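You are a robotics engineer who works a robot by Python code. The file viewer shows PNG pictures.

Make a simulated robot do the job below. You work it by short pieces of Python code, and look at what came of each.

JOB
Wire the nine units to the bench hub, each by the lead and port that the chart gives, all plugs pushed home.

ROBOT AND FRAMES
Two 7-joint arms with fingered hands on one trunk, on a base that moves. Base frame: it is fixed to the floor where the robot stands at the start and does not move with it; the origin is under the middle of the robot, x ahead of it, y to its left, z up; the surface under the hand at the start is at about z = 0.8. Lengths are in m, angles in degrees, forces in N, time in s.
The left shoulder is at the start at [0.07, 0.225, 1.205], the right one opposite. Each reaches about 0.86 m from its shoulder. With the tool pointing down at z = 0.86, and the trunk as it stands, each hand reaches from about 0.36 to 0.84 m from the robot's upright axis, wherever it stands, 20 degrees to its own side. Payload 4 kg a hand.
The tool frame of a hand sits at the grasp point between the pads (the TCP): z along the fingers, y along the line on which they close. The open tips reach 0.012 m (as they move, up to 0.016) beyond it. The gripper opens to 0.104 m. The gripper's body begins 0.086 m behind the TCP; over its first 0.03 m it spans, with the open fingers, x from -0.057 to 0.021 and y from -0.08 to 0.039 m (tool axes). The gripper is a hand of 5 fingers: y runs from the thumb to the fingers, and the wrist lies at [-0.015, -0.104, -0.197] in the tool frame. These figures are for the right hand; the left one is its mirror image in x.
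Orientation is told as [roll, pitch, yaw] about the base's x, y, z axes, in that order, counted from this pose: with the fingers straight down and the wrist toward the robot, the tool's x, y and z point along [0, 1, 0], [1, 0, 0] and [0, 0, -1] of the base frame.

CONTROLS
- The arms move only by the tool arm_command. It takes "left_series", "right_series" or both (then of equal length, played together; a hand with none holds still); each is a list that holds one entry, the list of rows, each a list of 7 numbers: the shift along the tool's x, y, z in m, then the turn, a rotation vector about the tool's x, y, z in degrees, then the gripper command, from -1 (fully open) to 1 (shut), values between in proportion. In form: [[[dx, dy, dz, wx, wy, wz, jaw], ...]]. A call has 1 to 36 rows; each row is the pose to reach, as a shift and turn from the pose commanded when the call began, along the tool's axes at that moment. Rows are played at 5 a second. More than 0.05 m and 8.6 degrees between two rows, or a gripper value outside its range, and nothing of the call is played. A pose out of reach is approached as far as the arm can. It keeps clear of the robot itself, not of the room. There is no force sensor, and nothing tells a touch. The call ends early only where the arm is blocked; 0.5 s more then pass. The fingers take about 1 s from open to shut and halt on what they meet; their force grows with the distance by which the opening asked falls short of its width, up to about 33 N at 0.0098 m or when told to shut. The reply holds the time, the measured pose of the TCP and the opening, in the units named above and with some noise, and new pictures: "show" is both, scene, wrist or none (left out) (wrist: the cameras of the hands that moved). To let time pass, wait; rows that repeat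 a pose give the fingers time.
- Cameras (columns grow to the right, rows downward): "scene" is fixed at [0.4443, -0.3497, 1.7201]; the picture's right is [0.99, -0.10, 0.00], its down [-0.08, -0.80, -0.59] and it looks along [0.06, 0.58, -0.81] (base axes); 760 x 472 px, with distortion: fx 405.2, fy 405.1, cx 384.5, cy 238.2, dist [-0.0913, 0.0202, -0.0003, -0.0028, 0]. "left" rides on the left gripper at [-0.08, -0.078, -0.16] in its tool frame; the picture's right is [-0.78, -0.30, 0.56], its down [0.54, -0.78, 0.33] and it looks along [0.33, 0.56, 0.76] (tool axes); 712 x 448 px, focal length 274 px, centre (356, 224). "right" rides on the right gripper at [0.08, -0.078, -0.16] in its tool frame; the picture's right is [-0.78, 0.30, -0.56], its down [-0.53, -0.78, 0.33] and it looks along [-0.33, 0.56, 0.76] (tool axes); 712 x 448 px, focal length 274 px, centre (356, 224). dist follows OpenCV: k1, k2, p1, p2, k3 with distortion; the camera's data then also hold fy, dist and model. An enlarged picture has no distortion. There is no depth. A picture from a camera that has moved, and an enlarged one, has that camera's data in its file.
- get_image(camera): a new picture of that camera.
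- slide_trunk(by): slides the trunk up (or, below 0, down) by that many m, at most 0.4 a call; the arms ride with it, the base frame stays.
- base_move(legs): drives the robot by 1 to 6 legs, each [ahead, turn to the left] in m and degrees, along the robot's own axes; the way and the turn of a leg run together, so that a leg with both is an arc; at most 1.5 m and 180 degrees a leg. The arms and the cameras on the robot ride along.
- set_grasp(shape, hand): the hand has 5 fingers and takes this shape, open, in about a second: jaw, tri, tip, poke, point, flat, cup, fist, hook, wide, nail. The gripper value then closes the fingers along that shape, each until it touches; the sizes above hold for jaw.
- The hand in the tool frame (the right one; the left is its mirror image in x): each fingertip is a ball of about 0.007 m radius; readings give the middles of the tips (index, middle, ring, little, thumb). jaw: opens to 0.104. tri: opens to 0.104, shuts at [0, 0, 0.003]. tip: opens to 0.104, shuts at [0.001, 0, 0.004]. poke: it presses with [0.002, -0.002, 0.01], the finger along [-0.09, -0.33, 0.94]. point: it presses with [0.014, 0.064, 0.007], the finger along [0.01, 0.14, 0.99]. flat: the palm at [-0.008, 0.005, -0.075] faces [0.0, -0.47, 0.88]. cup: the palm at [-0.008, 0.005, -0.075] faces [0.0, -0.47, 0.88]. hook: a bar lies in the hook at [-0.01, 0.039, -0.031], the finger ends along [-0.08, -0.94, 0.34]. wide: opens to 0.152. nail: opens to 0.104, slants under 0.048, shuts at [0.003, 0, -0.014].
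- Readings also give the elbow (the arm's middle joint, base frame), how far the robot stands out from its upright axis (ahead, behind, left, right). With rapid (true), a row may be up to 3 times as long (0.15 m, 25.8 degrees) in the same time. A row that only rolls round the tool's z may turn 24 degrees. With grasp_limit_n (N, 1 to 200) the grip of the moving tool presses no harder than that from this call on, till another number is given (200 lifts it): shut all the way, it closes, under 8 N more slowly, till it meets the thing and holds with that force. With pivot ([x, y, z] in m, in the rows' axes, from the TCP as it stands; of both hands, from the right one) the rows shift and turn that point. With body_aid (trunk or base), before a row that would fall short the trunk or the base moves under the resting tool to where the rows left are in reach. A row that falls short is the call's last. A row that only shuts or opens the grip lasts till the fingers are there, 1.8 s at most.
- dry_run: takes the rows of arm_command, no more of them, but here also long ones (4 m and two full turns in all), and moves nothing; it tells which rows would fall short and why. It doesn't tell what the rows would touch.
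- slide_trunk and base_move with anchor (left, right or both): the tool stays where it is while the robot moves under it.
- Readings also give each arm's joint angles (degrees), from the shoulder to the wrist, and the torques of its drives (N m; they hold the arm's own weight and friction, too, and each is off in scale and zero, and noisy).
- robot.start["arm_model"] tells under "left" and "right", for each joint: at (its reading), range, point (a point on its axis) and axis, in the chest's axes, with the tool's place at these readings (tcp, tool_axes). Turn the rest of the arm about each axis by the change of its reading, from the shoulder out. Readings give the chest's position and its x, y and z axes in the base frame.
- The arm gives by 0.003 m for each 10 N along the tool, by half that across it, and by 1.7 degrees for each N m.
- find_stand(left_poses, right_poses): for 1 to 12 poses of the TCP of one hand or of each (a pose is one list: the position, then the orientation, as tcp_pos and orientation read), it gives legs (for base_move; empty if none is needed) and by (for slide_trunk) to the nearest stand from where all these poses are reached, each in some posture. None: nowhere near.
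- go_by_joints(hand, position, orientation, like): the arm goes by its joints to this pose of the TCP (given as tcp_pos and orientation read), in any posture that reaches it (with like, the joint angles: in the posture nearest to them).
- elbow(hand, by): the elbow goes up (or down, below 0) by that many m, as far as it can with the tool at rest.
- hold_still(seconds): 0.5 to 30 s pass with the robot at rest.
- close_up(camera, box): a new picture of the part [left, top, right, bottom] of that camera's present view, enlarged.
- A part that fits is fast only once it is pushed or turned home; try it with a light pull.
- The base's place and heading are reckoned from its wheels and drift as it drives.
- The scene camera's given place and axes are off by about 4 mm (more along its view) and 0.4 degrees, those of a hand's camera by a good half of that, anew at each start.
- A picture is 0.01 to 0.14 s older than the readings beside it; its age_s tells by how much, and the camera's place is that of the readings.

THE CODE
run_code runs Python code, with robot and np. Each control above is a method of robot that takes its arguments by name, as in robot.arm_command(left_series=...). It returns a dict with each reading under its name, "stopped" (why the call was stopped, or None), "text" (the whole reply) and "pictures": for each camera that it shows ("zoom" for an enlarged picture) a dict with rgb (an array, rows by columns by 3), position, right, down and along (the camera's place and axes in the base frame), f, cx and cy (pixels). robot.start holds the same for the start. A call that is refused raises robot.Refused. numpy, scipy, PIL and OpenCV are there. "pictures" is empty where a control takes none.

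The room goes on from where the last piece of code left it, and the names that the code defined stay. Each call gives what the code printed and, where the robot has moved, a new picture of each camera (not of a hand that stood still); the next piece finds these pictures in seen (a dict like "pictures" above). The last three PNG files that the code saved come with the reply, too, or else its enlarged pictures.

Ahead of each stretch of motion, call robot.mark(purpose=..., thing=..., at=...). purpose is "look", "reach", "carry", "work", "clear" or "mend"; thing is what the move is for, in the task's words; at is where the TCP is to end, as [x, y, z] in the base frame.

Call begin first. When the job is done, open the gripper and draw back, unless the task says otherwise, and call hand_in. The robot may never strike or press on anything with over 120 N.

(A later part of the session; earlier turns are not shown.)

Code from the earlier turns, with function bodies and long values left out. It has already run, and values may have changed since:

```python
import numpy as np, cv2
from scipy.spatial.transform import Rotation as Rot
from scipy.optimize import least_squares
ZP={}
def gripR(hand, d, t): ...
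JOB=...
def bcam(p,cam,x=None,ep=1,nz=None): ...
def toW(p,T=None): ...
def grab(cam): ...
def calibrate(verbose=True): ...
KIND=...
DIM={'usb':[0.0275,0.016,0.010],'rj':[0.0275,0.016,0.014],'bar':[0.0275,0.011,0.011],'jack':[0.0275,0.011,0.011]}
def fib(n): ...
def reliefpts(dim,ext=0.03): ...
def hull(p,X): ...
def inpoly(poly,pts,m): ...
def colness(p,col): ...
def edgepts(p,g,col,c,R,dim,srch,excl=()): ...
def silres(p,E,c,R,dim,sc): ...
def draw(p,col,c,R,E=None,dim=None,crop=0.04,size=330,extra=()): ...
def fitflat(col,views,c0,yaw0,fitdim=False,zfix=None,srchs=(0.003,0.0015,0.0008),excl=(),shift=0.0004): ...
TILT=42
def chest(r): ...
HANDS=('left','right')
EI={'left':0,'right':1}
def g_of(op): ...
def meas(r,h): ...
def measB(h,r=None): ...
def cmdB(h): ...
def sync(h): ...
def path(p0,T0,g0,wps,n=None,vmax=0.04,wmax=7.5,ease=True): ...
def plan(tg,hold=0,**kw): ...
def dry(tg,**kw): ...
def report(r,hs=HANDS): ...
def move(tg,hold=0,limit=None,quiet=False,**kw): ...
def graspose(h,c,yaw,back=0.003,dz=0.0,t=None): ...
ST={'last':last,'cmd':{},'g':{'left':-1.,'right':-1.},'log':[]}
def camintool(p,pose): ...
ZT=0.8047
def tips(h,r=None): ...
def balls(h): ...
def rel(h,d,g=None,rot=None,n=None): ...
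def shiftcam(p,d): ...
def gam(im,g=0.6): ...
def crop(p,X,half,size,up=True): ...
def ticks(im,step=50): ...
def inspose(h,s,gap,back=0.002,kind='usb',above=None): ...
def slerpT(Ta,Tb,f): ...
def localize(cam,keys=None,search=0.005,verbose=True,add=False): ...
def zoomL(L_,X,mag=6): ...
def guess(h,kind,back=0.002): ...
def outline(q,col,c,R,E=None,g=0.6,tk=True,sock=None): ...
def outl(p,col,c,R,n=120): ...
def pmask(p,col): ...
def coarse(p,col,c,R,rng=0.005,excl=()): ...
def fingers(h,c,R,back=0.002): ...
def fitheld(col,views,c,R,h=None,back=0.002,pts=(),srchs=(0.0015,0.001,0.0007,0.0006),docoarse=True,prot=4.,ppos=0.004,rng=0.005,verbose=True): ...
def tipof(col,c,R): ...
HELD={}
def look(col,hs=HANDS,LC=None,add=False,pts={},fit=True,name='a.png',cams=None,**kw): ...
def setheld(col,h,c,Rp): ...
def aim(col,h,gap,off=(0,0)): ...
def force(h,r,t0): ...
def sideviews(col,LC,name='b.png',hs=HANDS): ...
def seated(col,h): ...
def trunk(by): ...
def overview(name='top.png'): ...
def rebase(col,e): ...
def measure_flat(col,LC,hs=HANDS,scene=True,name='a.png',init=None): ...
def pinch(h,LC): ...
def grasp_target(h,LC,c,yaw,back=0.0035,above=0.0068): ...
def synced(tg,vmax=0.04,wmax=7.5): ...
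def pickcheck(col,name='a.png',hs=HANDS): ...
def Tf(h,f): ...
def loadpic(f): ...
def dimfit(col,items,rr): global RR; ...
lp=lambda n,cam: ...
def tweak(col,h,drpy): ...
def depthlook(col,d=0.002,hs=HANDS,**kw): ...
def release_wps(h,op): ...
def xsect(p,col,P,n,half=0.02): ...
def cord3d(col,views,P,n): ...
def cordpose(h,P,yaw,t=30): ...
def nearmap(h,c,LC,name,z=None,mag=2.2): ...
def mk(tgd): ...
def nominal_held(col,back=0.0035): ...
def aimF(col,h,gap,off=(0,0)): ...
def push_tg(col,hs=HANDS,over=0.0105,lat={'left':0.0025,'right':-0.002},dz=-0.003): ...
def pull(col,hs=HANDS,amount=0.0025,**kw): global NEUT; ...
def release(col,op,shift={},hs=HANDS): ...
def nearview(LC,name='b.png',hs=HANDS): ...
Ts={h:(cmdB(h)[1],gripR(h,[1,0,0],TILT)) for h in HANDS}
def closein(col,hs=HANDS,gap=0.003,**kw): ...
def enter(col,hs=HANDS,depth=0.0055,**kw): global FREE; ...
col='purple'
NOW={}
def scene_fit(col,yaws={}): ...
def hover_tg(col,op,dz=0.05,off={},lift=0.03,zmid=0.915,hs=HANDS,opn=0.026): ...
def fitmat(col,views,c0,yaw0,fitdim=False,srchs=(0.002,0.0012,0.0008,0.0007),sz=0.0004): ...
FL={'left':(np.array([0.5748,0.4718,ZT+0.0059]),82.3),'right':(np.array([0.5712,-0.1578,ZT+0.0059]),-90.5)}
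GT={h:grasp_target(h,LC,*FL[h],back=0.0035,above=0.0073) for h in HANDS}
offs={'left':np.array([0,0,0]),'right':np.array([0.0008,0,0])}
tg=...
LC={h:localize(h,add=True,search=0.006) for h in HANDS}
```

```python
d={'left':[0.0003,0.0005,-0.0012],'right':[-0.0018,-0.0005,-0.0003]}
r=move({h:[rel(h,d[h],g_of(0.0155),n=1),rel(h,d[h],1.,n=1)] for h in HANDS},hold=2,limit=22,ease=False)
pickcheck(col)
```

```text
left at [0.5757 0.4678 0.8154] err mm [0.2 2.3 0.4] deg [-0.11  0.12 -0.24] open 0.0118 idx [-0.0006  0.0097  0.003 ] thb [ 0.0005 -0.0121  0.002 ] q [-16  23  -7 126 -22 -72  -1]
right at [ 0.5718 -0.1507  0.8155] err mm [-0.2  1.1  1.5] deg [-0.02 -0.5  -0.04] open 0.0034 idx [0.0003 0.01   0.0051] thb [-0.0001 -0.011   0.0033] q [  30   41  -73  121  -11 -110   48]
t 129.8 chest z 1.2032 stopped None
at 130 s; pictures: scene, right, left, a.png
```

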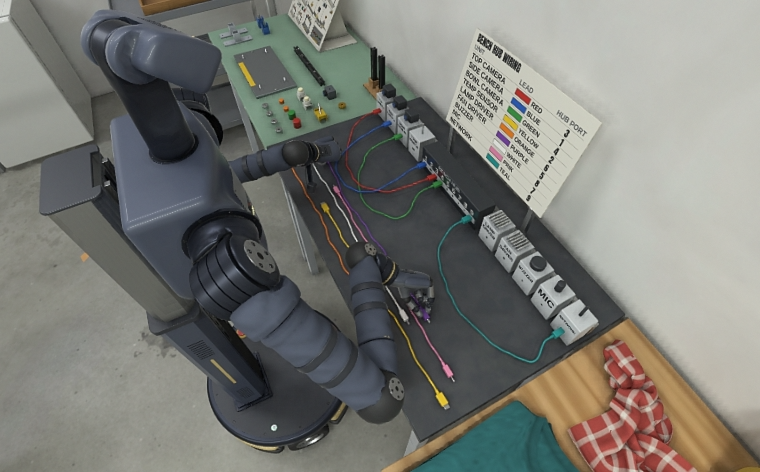

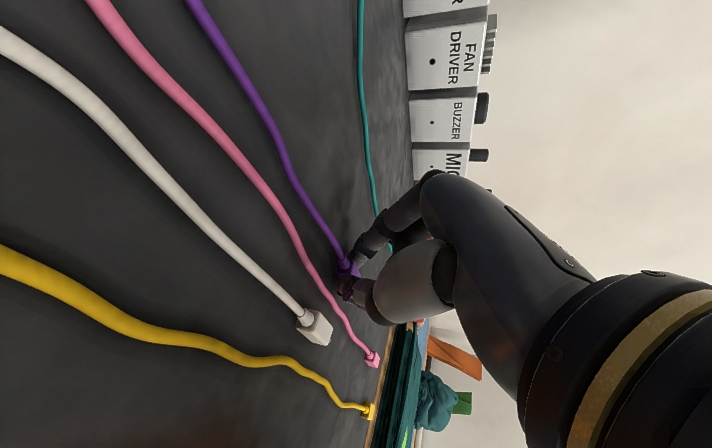

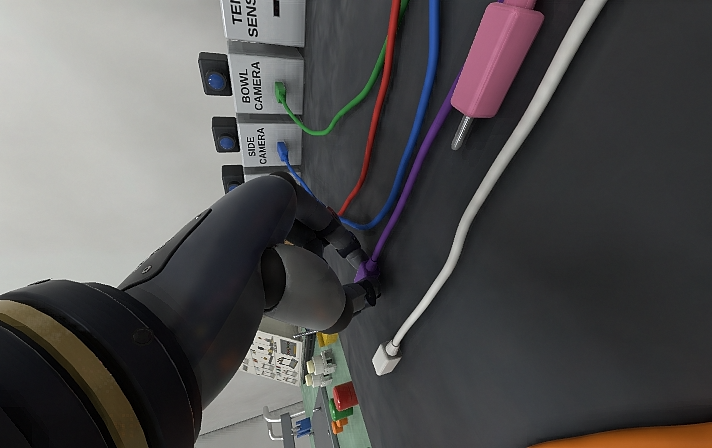

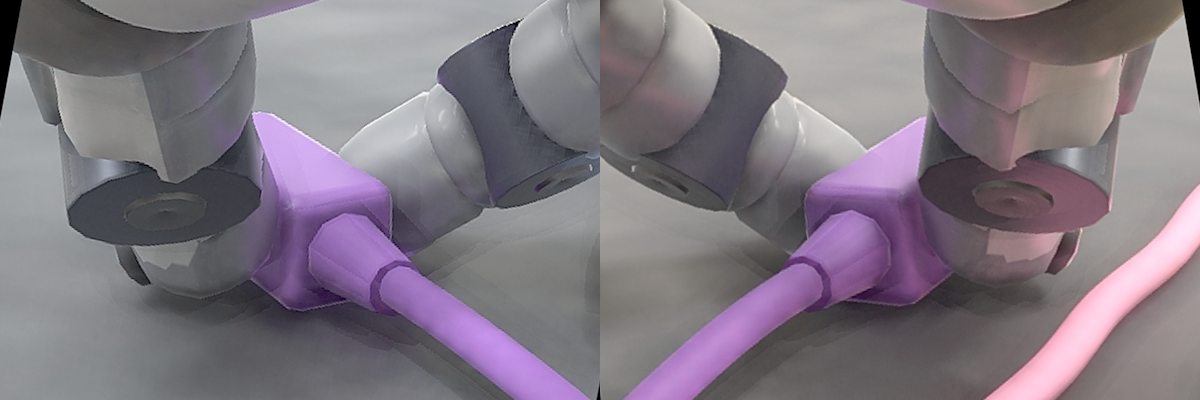

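```python
def carry_tg(col,gap=0.013,dzf=0.0015,w2=None,w3=None,w4=None,lift=0.018):
    global Ts
    kind=KIND[col]; Ts={h:(cmdB(h)[1],gripR(h,[1,0,0],TILT)) for h in HANDS}; tg={}
    for h in HANDS:
        p0=cmdB(h)[0]; pf,Tfin=inspose(h,JOB[col][EI[h]],gap,back=0.0035,kind=kind); pf=pf+[0,0,dzf]
        sg=1 if h=='left' else -1
        a=p0+[0.001,-sg*0.002,lift]
        b=np.array([p0[0]+0.45*(pf[0]-p0[0]),p0[1]+0.15*(pf[1]-p0[1])-sg*0.005,0.895]) if w2 is None else np.array(w2[h])
        c=np.array([pf[0]-0.03,p0[1]+0.80*(pf[1]-p0[1]),0.89]) if w3 is None else np.array(w3[h])
        e=pf+[-0.006,0,0.024] if w4 is None else pf+np.array(w4[h])
        tg[h]=[(a,Tf(h,0),None,1.5),(b,Tf(h,0.28),None),(c,Tf(h,0.82),None),(e,Tf(h,1),None),(pf,Tfin,None,2)]
    return synced(tg,0.036,7)
tg=carry_tg(col)
for h in HANDS: print(h,[w[0].round(3) for w in tg[h]])
d=dry(tg,vmax=0.036,wmax=7,hold=2)
```

```text
left [array([0.576, 0.463, 0.833]), array([0.674, 0.414, 0.895]), array([0.764, 0.216, 0.89 ]), array([0.788, 0.154, 0.865]), array([0.794, 0.154, 0.841])]
right [array([ 0.573, -0.15 ,  0.832]), array([ 0.672, -0.143,  0.895]), array([ 0.764, -0.132,  0.89 ]), array([ 0.788, -0.127,  0.865]), array([ 0.794, -0.127,  0.841])]
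22 rows; every row is in reach
left fingertips at the last pose, as now bent (base frame): [[0.691, 0.433, 0.834], [0.654, 0.432, 0.887], [0.66, 0.438, 0.902], [0.666, 0.439, 0.914], [0.682, 0.453, 0.835]]
right fingertips at the last pose, as now bent (base frame): [[0.787, 0.19, 0.833], [0.76, 0.165, 0.886], [0.768, 0.165, 0.902], [0.772, 0.166, 0.913], [0.795, 0.17, 0.835]]
at 130 s; pictures: scene
```

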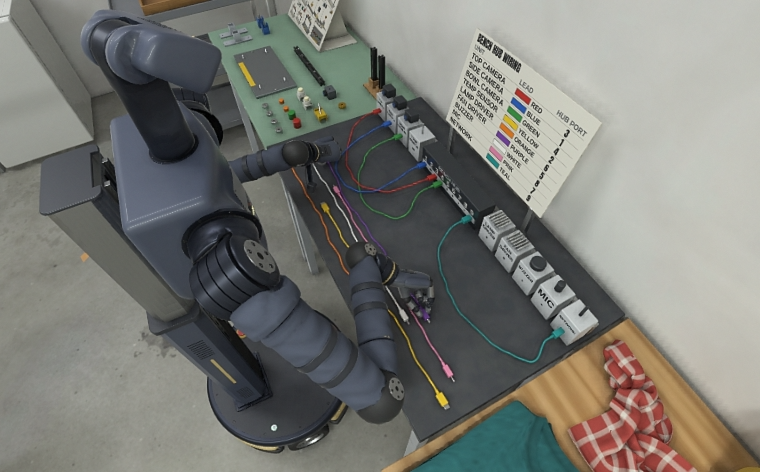

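```python
robot.mark(purpose='carry',thing='purple lead to hub port 5 and the fan driver',at=list(toW(tg['right'][-1][0])))
r=move(tg,vmax=0.036,wmax=7,hold=2)
nominal_held(col,0.005); LC=look(col,add=True)
```

```text
left at [0.7925 0.1535 0.8409] err mm [-1.8 -0.7  0. ] deg [-0.12  0.1  -0.04] open 0.0114 idx [-0.0006  0.0097  0.003 ] thb [-0.001  -0.0107  0.0027] q [ 34  21 -40  87  49 -48 -71]
right at [ 0.7946 -0.1271  0.8413] err mm [ 0.3 -0.3  0.4] deg [ 0.18 -0.2  -0.14] open 0.0051 idx [0.0003 0.01   0.0051] thb [ 0.0006 -0.011   0.0033] q [  62   52  -85   83  112  -22 -101]
t 134.7 chest z 1.2034 stopped None
left h2(0.5,0.6) h6(-0.3,0.7) lamp(-1.3,0.7) fan(-1.7,0.7) 
   corr mm [0.4 0.3 1.4] deg [-0.01  0.05 -0.01] rms 0.24
right h5(1.8,0.3) h6(1.6,0.4) h7(1.4,0.4) buz(0.2,0.5) 
   corr mm [-0.3  0.1  0.5] deg [-0.07 -0.04  0.05] rms 0.07
   edges [54, 75] inl 125 med 0.68
left h5 tip-socket mm [-13.1   0.1  -0.8] roll,pitch,yaw [1.  0.2 2.4] | vs nominal [ 1.4 -0.8 -2.2]
   edges [51, 78] inl 129 med 0.3
right fan tip-socket mm [-12.7  -2.3   0.2] roll,pitch,yaw [-3.1 -0.7 -2.6] | vs nominal [ 1.8 -1.3 -1.6]
at 135 s; pictures: scene, right, left, a.png
```

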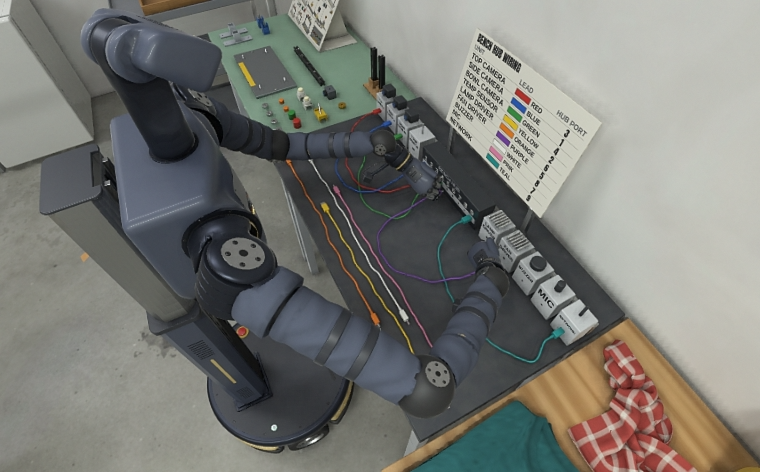

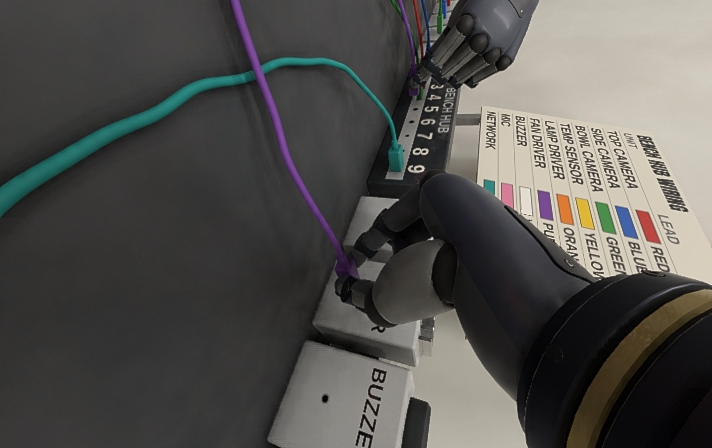

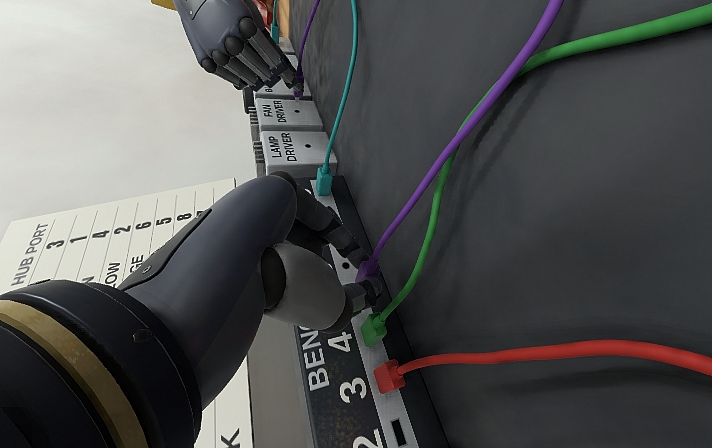

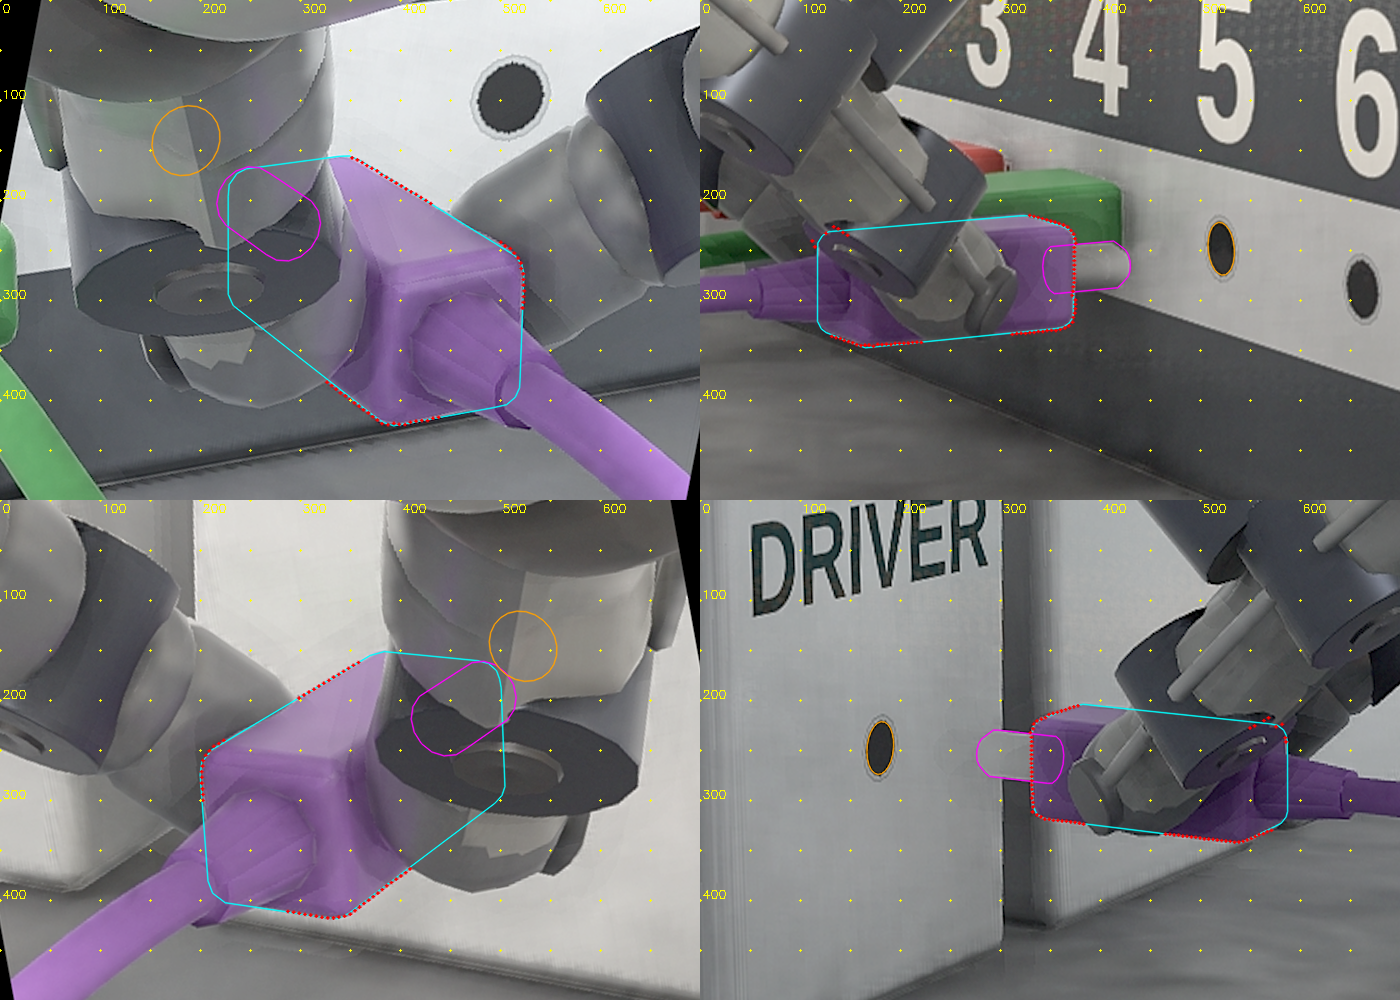

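```python
LC=closein(col)
```

```text
left at [0.8032 0.1558 0.8416] err mm [-1.2  0.5  0. ] deg [ 0.16 -0.17 -0.04] open 0.0114 idx [-0.0006  0.0097  0.003 ] thb [-0.001  -0.0107  0.0027] q [ 35  21 -40  83  55 -47 -78]
right at [ 0.8047 -0.1261  0.841 ] err mm [ 0.7 -0.1 -0.1] deg [-0.2  -0.36 -0.17] open 0.0051 idx [0.0003 0.01   0.0051] thb [ 0.0006 -0.011   0.0033] q [  58   50  -78   77  120  -29 -113]
t 135.8 chest z 1.2034 stopped None
left h2(0.5,-0.9) lamp(-1.4,-1.0) fan(-1.6,-1.0) 
   corr mm [-0.6  0.2  0.9] deg [-0.03 -0.06  0.02] rms 0.33
right h5(-0.7,-0.9) h6(-0.7,-0.9) h7(-0.7,-0.9) buz(-0.4,-0.9) 
   corr mm [ 0.7 -0.1  0. ] deg [ 0.03  0.06 -0.05] rms 0.12
   edges [53, 75] inl 126 med 0.33
left h5 tip-socket mm [-1.9  1.3 -0.3] roll,pitch,yaw [ 0.4 -0.3  0.8] | vs nominal [ 2.5  0.1 -2.6]
   edges [49, 82] inl 131 med 0.31
right fan tip-socket mm [-2.9  0.   0.3] roll,pitch,yaw [-1.  -0.4 -0.7] | vs nominal [ 2.  -0.8 -1.6]
at 136 s; pictures: scene, right, left, a.png
```

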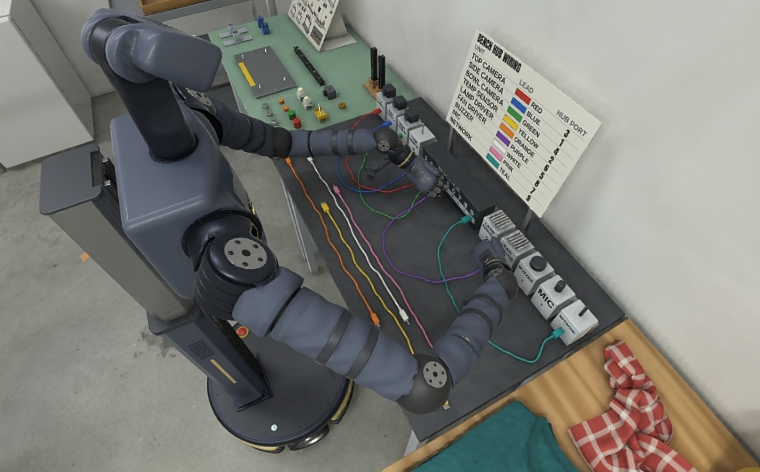

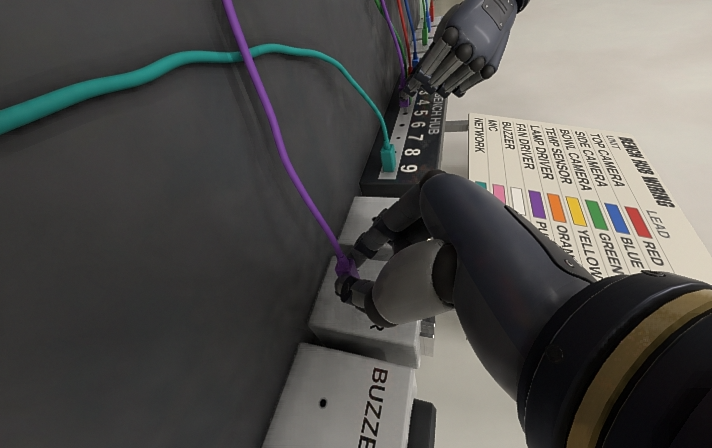

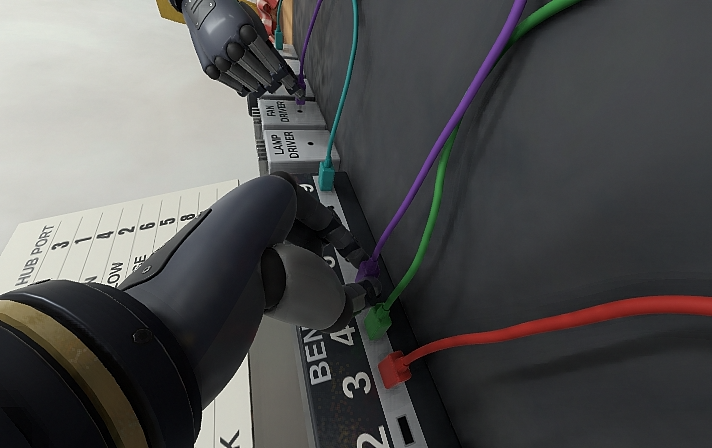

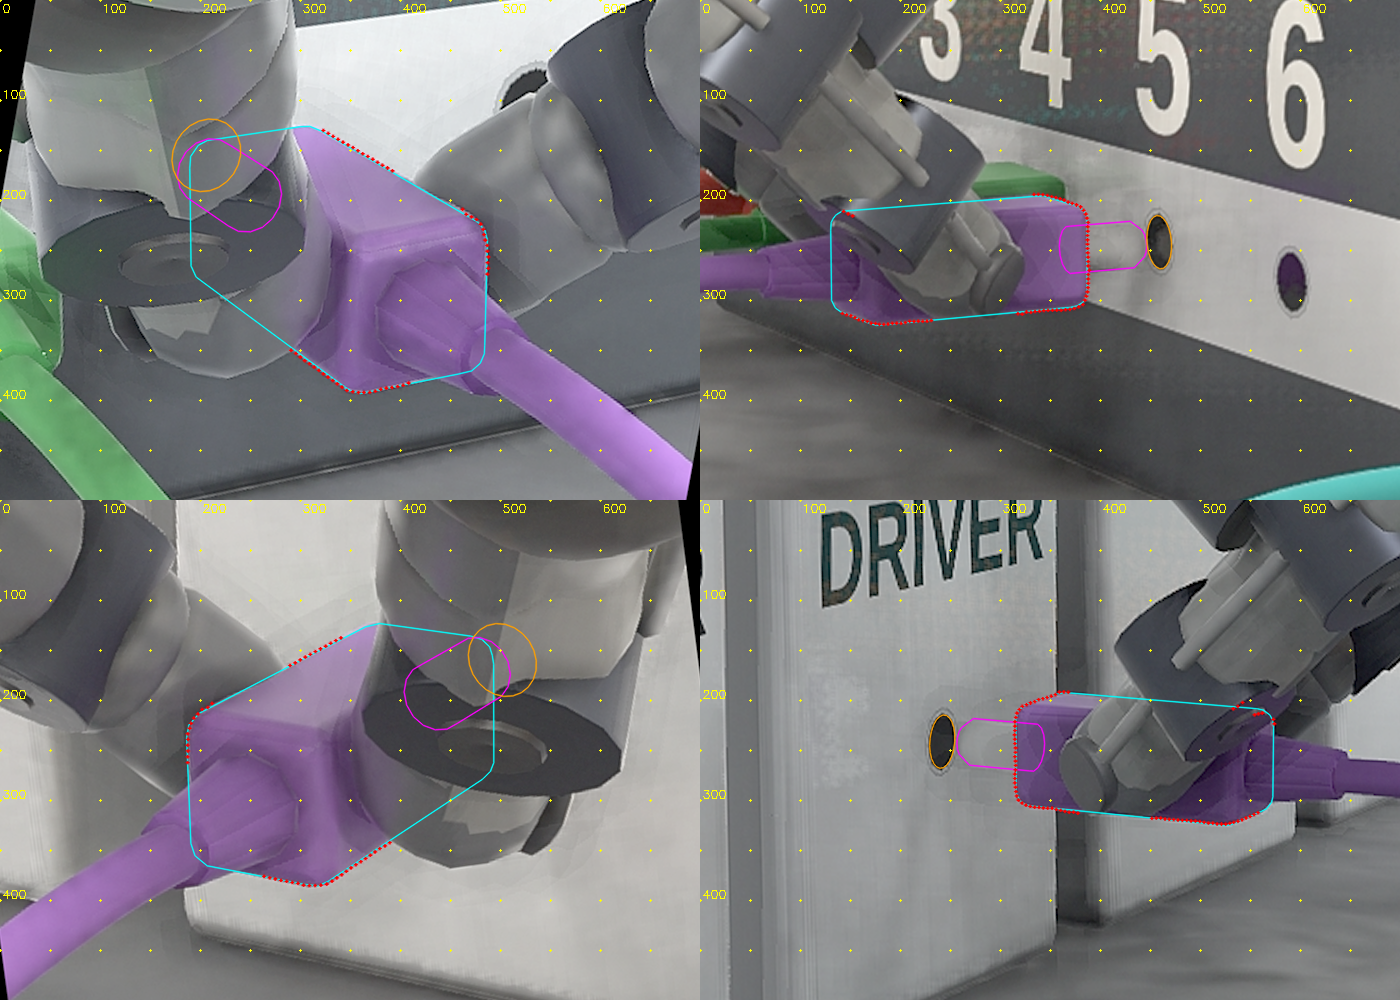

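```python
cw={h:ST['cmd'][h] for h in HANDS}; calibrate(); LC=look(col)
```

```text
rms 0.63 51 views
scene [ 0.6 -0.3 -9.7] mm [0.03 0.22 0.02] deg +- [2.3 2.1 1.2] mm [0.09 0.12 0.11] deg
left [-0.4  0.8 -0.5] mm [-0.25 -0.06  0.02] deg +- [0.5 0.3 0.3] mm [0.04 0.04 0.04] deg
right [-2.3  2.2 -3.3] mm [0.03 0.08 0.07] deg +- [0.5 0.3 0.3] mm [0.04 0.03 0.04] deg
ep0 [ 3.6  3.  -4.1] mm [0.01 0.   0.01] deg +- [0.7 0.7 0.7] mm [0.05 0.06 0.08] deg
ep1 [ 5.8  4.  -4. ] mm [ 0.03 -0.   -0.06] deg +- [0.2 0.2 0.6] mm [0.02 0.06 0.03] deg
[ 0.031   0.078  -0.0488  0.3552]
left h2(0.3,-0.9) lamp(-1.5,-1.0) fan(-1.8,-1.0) 
   corr mm [-0.6  0.3  0.8] deg [-0.05 -0.05  0.02] rms 0.27
right h5(-0.8,-0.9) h6(-0.9,-0.9) h7(-0.8,-0.9) buz(-0.5,-0.9) 
   corr mm [ 0.7 -0.2  0.1] deg [ 0.03  0.07 -0.04] rms 0.12
   edges [52, 76] inl 126 med 0.33
left h5 tip-socket mm [-1.9  1.2 -0.3] roll,pitch,yaw [ 0.2 -0.1  0.6] | vs nominal [ 2.4  0.2 -2.6]
   edges [49, 81] inl 131 med 0.32
right fan tip-socket mm [-2.9  0.1  0.2] roll,pitch,yaw [-0.6 -0.3 -0.5] | vs nominal [ 1.9 -0.5 -1.7]
at 136 s; pictures: a.png
```

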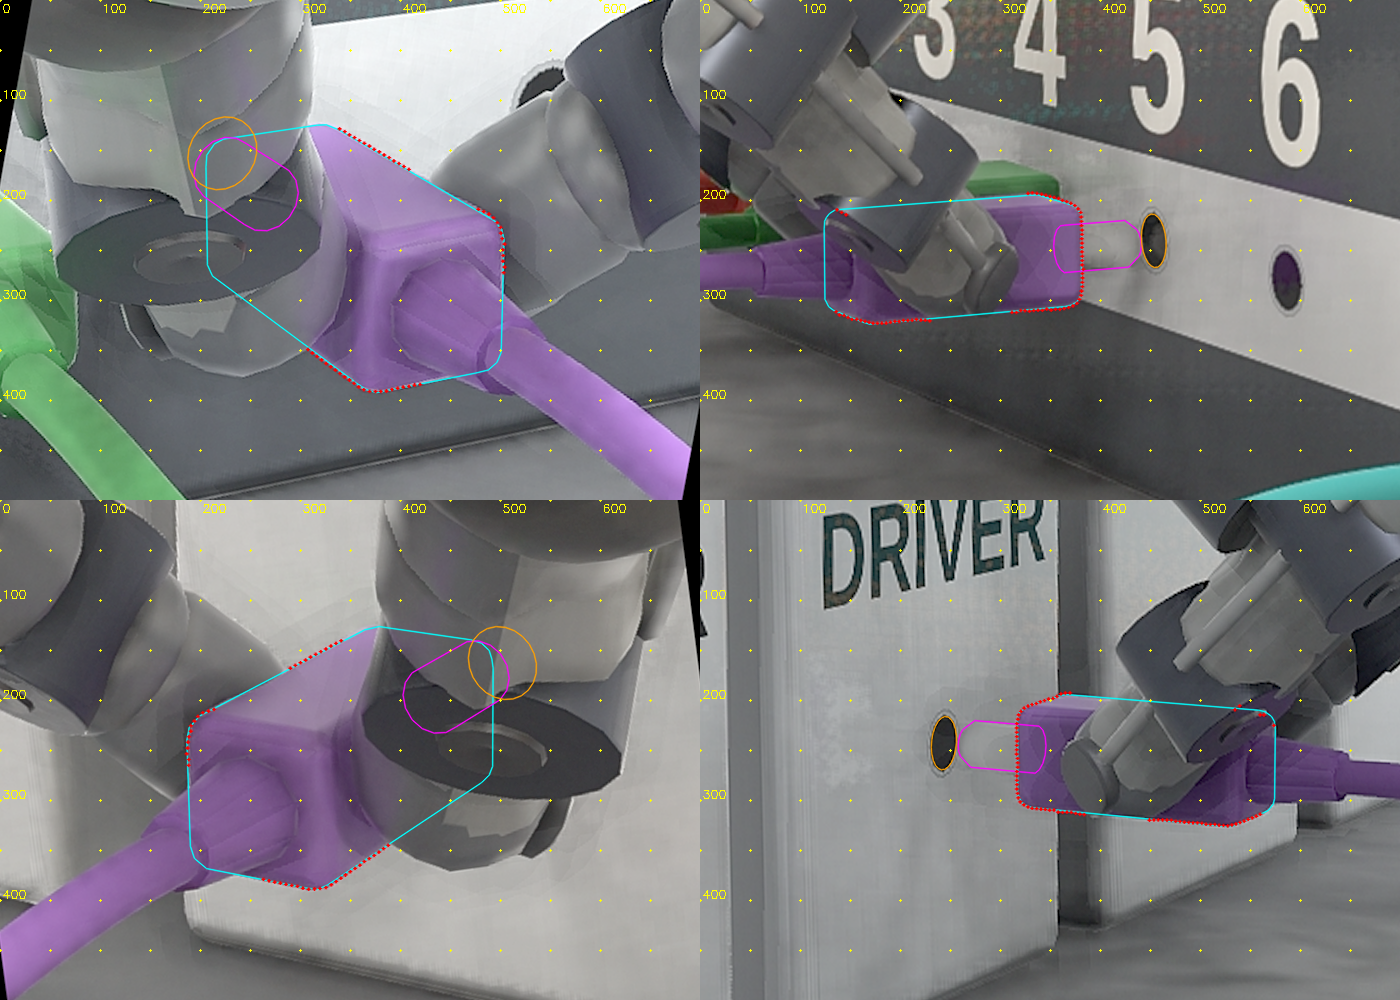

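```python
FREE={h:HELD[col,h] for h in HANDS}
o={'left':(-0.0002,0.0001),'right':(-0.0002,-0.0002)}
r=move({h:[(*aimF(col,h,0.0013,o[h]),None,1.3),(*aimF(col,h,-0.0055,o[h]),None)] for h in HANDS},vmax=0.0025,hold=1)
LC=depthlook(col,0.0055)
```

```text
left at [0.8093 0.1544 0.843 ] err mm [-2.6  0.3  0.8] deg [-0.05 -0.2   0.05] open 0.0093 idx [-0.0014  0.0081  0.0035] thb [-0.0007 -0.0101  0.0014] q [ 36  20 -40  81  57 -47 -79]
right at [ 0.8102 -0.1276  0.8423] err mm [-2.3 -0.7  1.3] deg [ 0.05 -0.2  -0.26] open 0.0047 idx [0.0021 0.0101 0.0054] thb [ 0.     -0.0107  0.0023] q [  57   48  -76   74  122  -31 -115]
t 137.5 chest z 1.2056 stopped None
left h8(-1.3,0.6) lamp(-1.5,0.8) 
   corr mm [ 0.4  0.5 -0. ] deg [-0.06  0.09  0.03] rms 0.21
right h6(-1.2,0.7) h7(-1.1,0.7) buz(-0.2,0.6) temp(-2.4,0.7) 
   corr mm [-0.4 -0.2 -0.1] deg [ 0.05 -0.03  0.02] rms 0.1
   edges [48, 73] inl 125 med 0.26
left h5 tip-socket mm [2.5 0.2 0.2] roll,pitch,yaw [ 3.2  2.1 -1.1] | vs nominal [-0.6  1.  -1.7]
   edges [49, 78] inl 128 med 0.23
right fan tip-socket mm [ 2.7 -0.7 -0. ] roll,pitch,yaw [-4.1 -0.1  0.6] | vs nominal [-0.9 -1.2 -1.6]
at 137 s; pictures: scene, right, left, a.png
```

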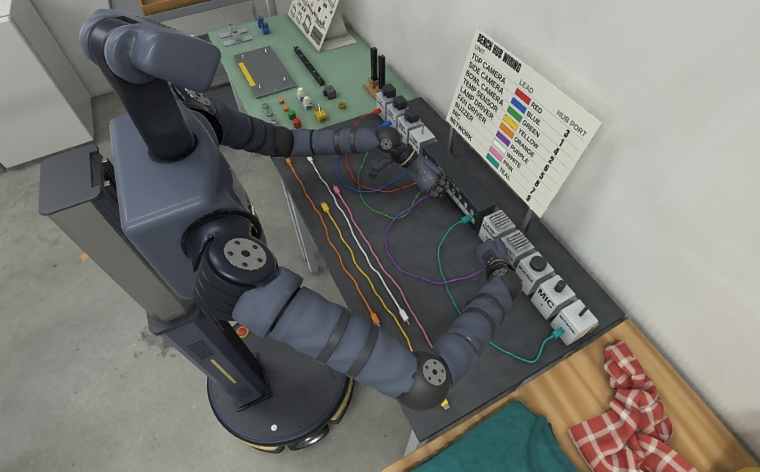

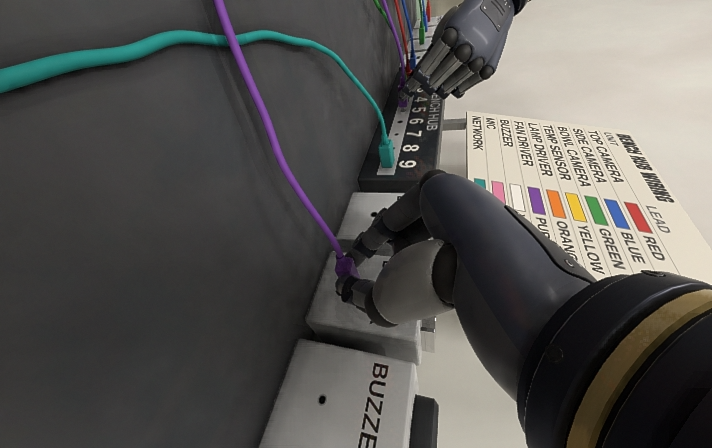

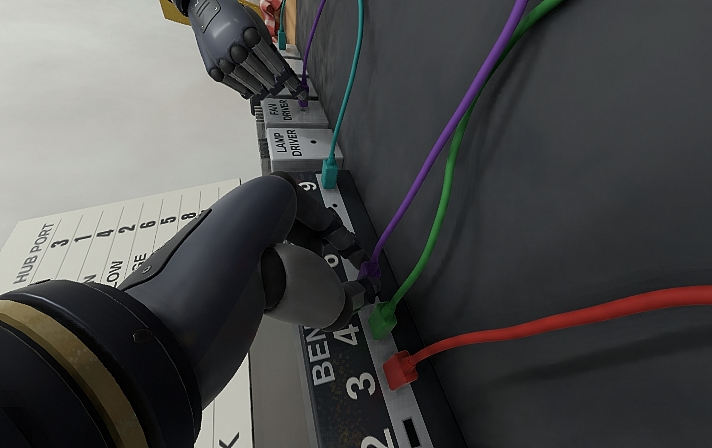

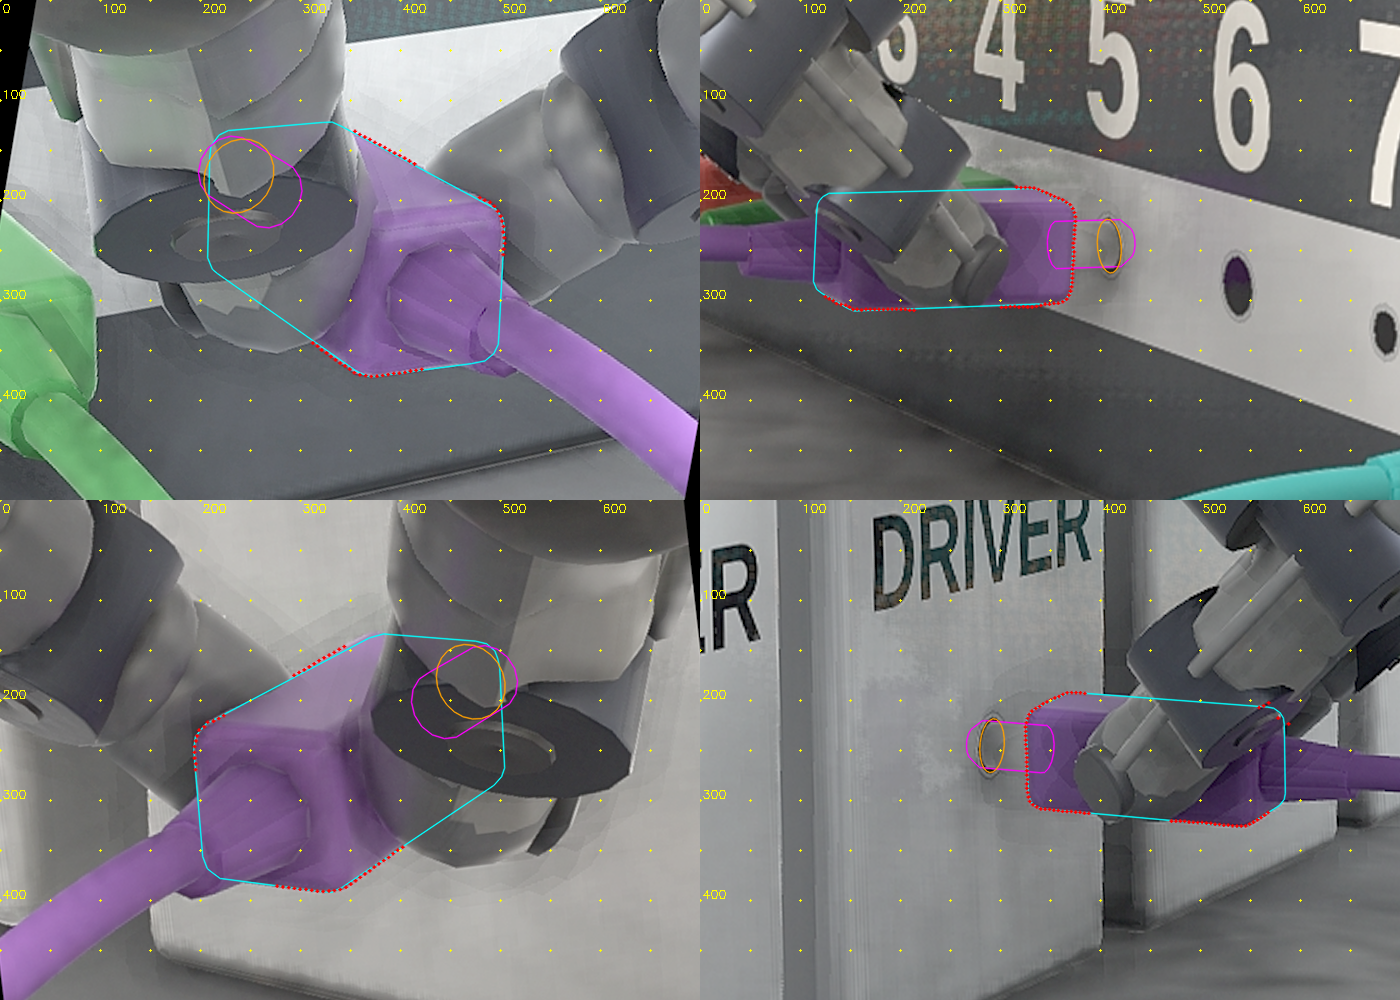

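```python
r=move(push_tg(col,over=0.0095,lat={'left':0.0022,'right':-0.002}),vmax=0.0025,hold=1)
LC=depthlook(col,0.001); sideviews(col,LC)
```

```text
left at [0.8171 0.1539 0.8409] err mm [-7.8 -2.5  1.8] deg [-0.15 -0.09 -0.15] open 0.0092 idx [-0.0021  0.0096  0.0031] thb [-0.0007 -0.0089  0.002 ] q [ 38  20 -40  78  59 -46 -82]
right at [ 0.8169 -0.1264  0.8415] err mm [-8.6  2.3  3.3] deg [ 0.05 -0.1   0.44] open 0.0041 idx [0.0007 0.0098 0.0037] thb [ 0.0009 -0.0099  0.002 ] q [  57   46  -74   70  123  -34 -117]
t 139.0 chest z 1.2054 stopped None
left h2(-0.3,0.5) h8(-0.2,0.5) lamp(0.0,0.5) 
   corr mm [ 0.4  0.1 -0.1] deg [ 0.01  0.03 -0.02] rms 0.11
right h6(-1.8,1.0) h7(-1.6,0.9) lamp(-0.9,0.7) buz(0.0,0.4) temp(-3.2,1.3) 
   corr mm [-0.2 -0.5 -0.6] deg [ 0.01 -0.08 -0.04] rms 0.19
   edges [48, 74] inl 124 med 0.3
left h5 tip-socket mm [ 9.2  0.8 -0. ] roll,pitch,yaw [ 2.6 -0.2 -0.8] | vs nominal [-6.9 -0.9  0.3]
   edges [45, 84] inl 131 med 0.34
right fan tip-socket mm [ 9.  -0.1  0.1] roll,pitch,yaw [ 0.1 -2.1 -0.2] | vs nominal [-7.6  1.5  0.6]
at 139 s; pictures: scene, right, left, a.png, b.png
```

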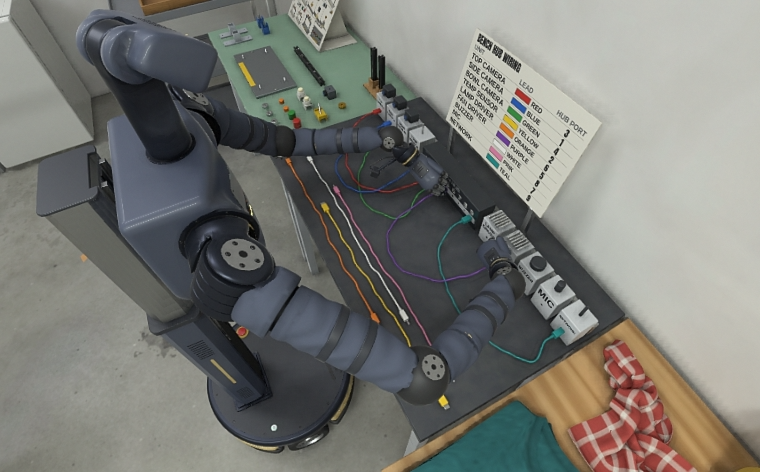

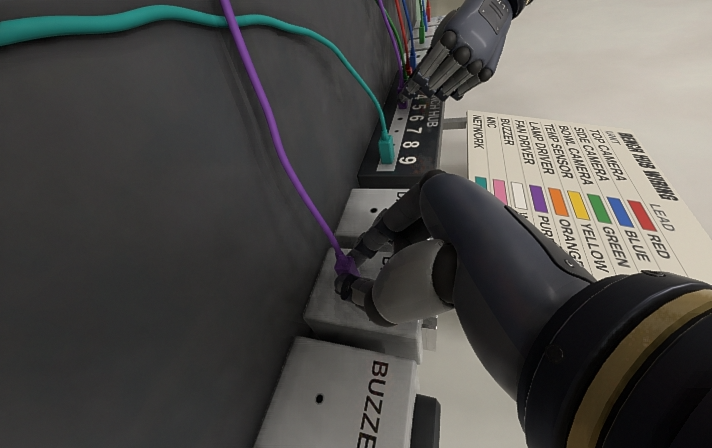

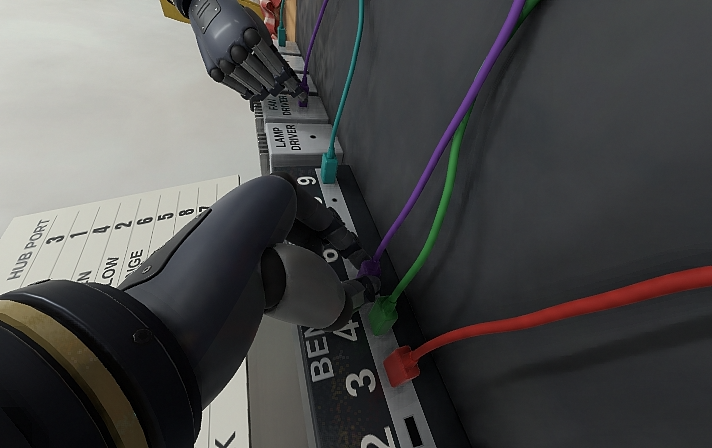

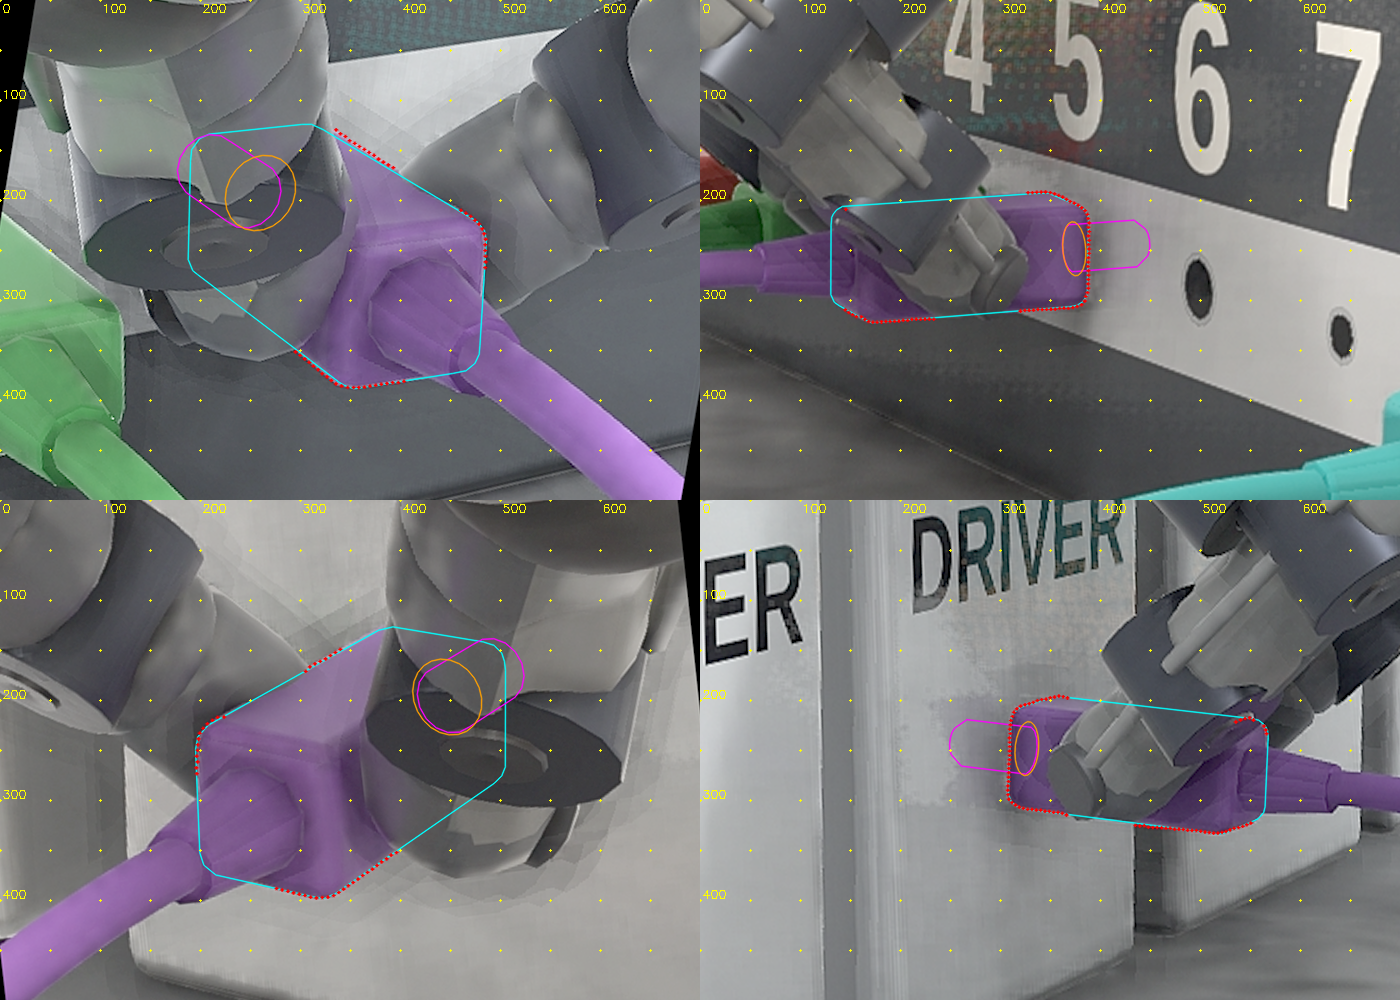

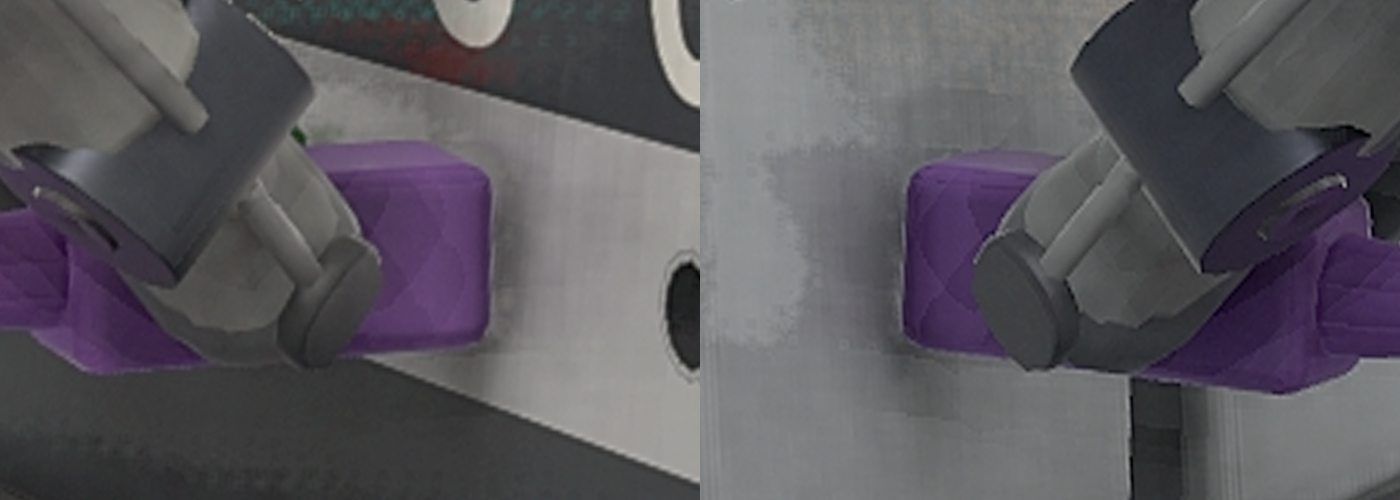

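```python
LC=pull(col)
```

```text
left at [0.8148 0.1543 0.8414] err mm [ 1.8  0.2 -0.8] deg [-0.15 -0.09  0.15] open 0.0083 idx [-0.0009  0.0083  0.0028] thb [ 0.0007 -0.0102  0.0014] q [ 37  20 -40  80  57 -47 -80]
right at [ 0.8158 -0.1269  0.8422] err mm [ 2.7 -0.3  0.4] deg [ 0.06 -0.3  -0.07] open 0.0031 idx [0.0008 0.0088 0.0058] thb [-0.0005 -0.0111  0.0031] q [  57   48  -75   73  122  -32 -115]
t 141.4 chest z 1.2047 stopped None
left h8(-0.7,0.4) lamp(-0.6,0.3) 
   corr mm [ 0.4  0.4 -0.2] deg [-0.01  0.02 -0.03] rms 0.36
right h6(1.2,0.4) h7(1.2,0.4) lamp(0.8,0.2) buz(0.8,-0.0) temp(2.3,0.7) 
   corr mm [-0.1  0.3 -0.4] deg [-0.07 -0.06 -0.05] rms 0.13
   edges [49, 74] inl 127 med 0.38
left h5 tip-socket mm [ 9.  -0.1 -0. ] roll,pitch,yaw [ 2.3  0.3 -1.9] | vs nominal [ 4.9  1.  -2.6]
   edges [50, 75] inl 129 med 0.36
right fan tip-socket mm [ 9.   0.1 -0.2] roll,pitch,yaw [-3.8  0.3  1.9] | vs nominal [ 4.8 -1.3 -2.4]
at 141 s; pictures: scene, a.png, b.png
```

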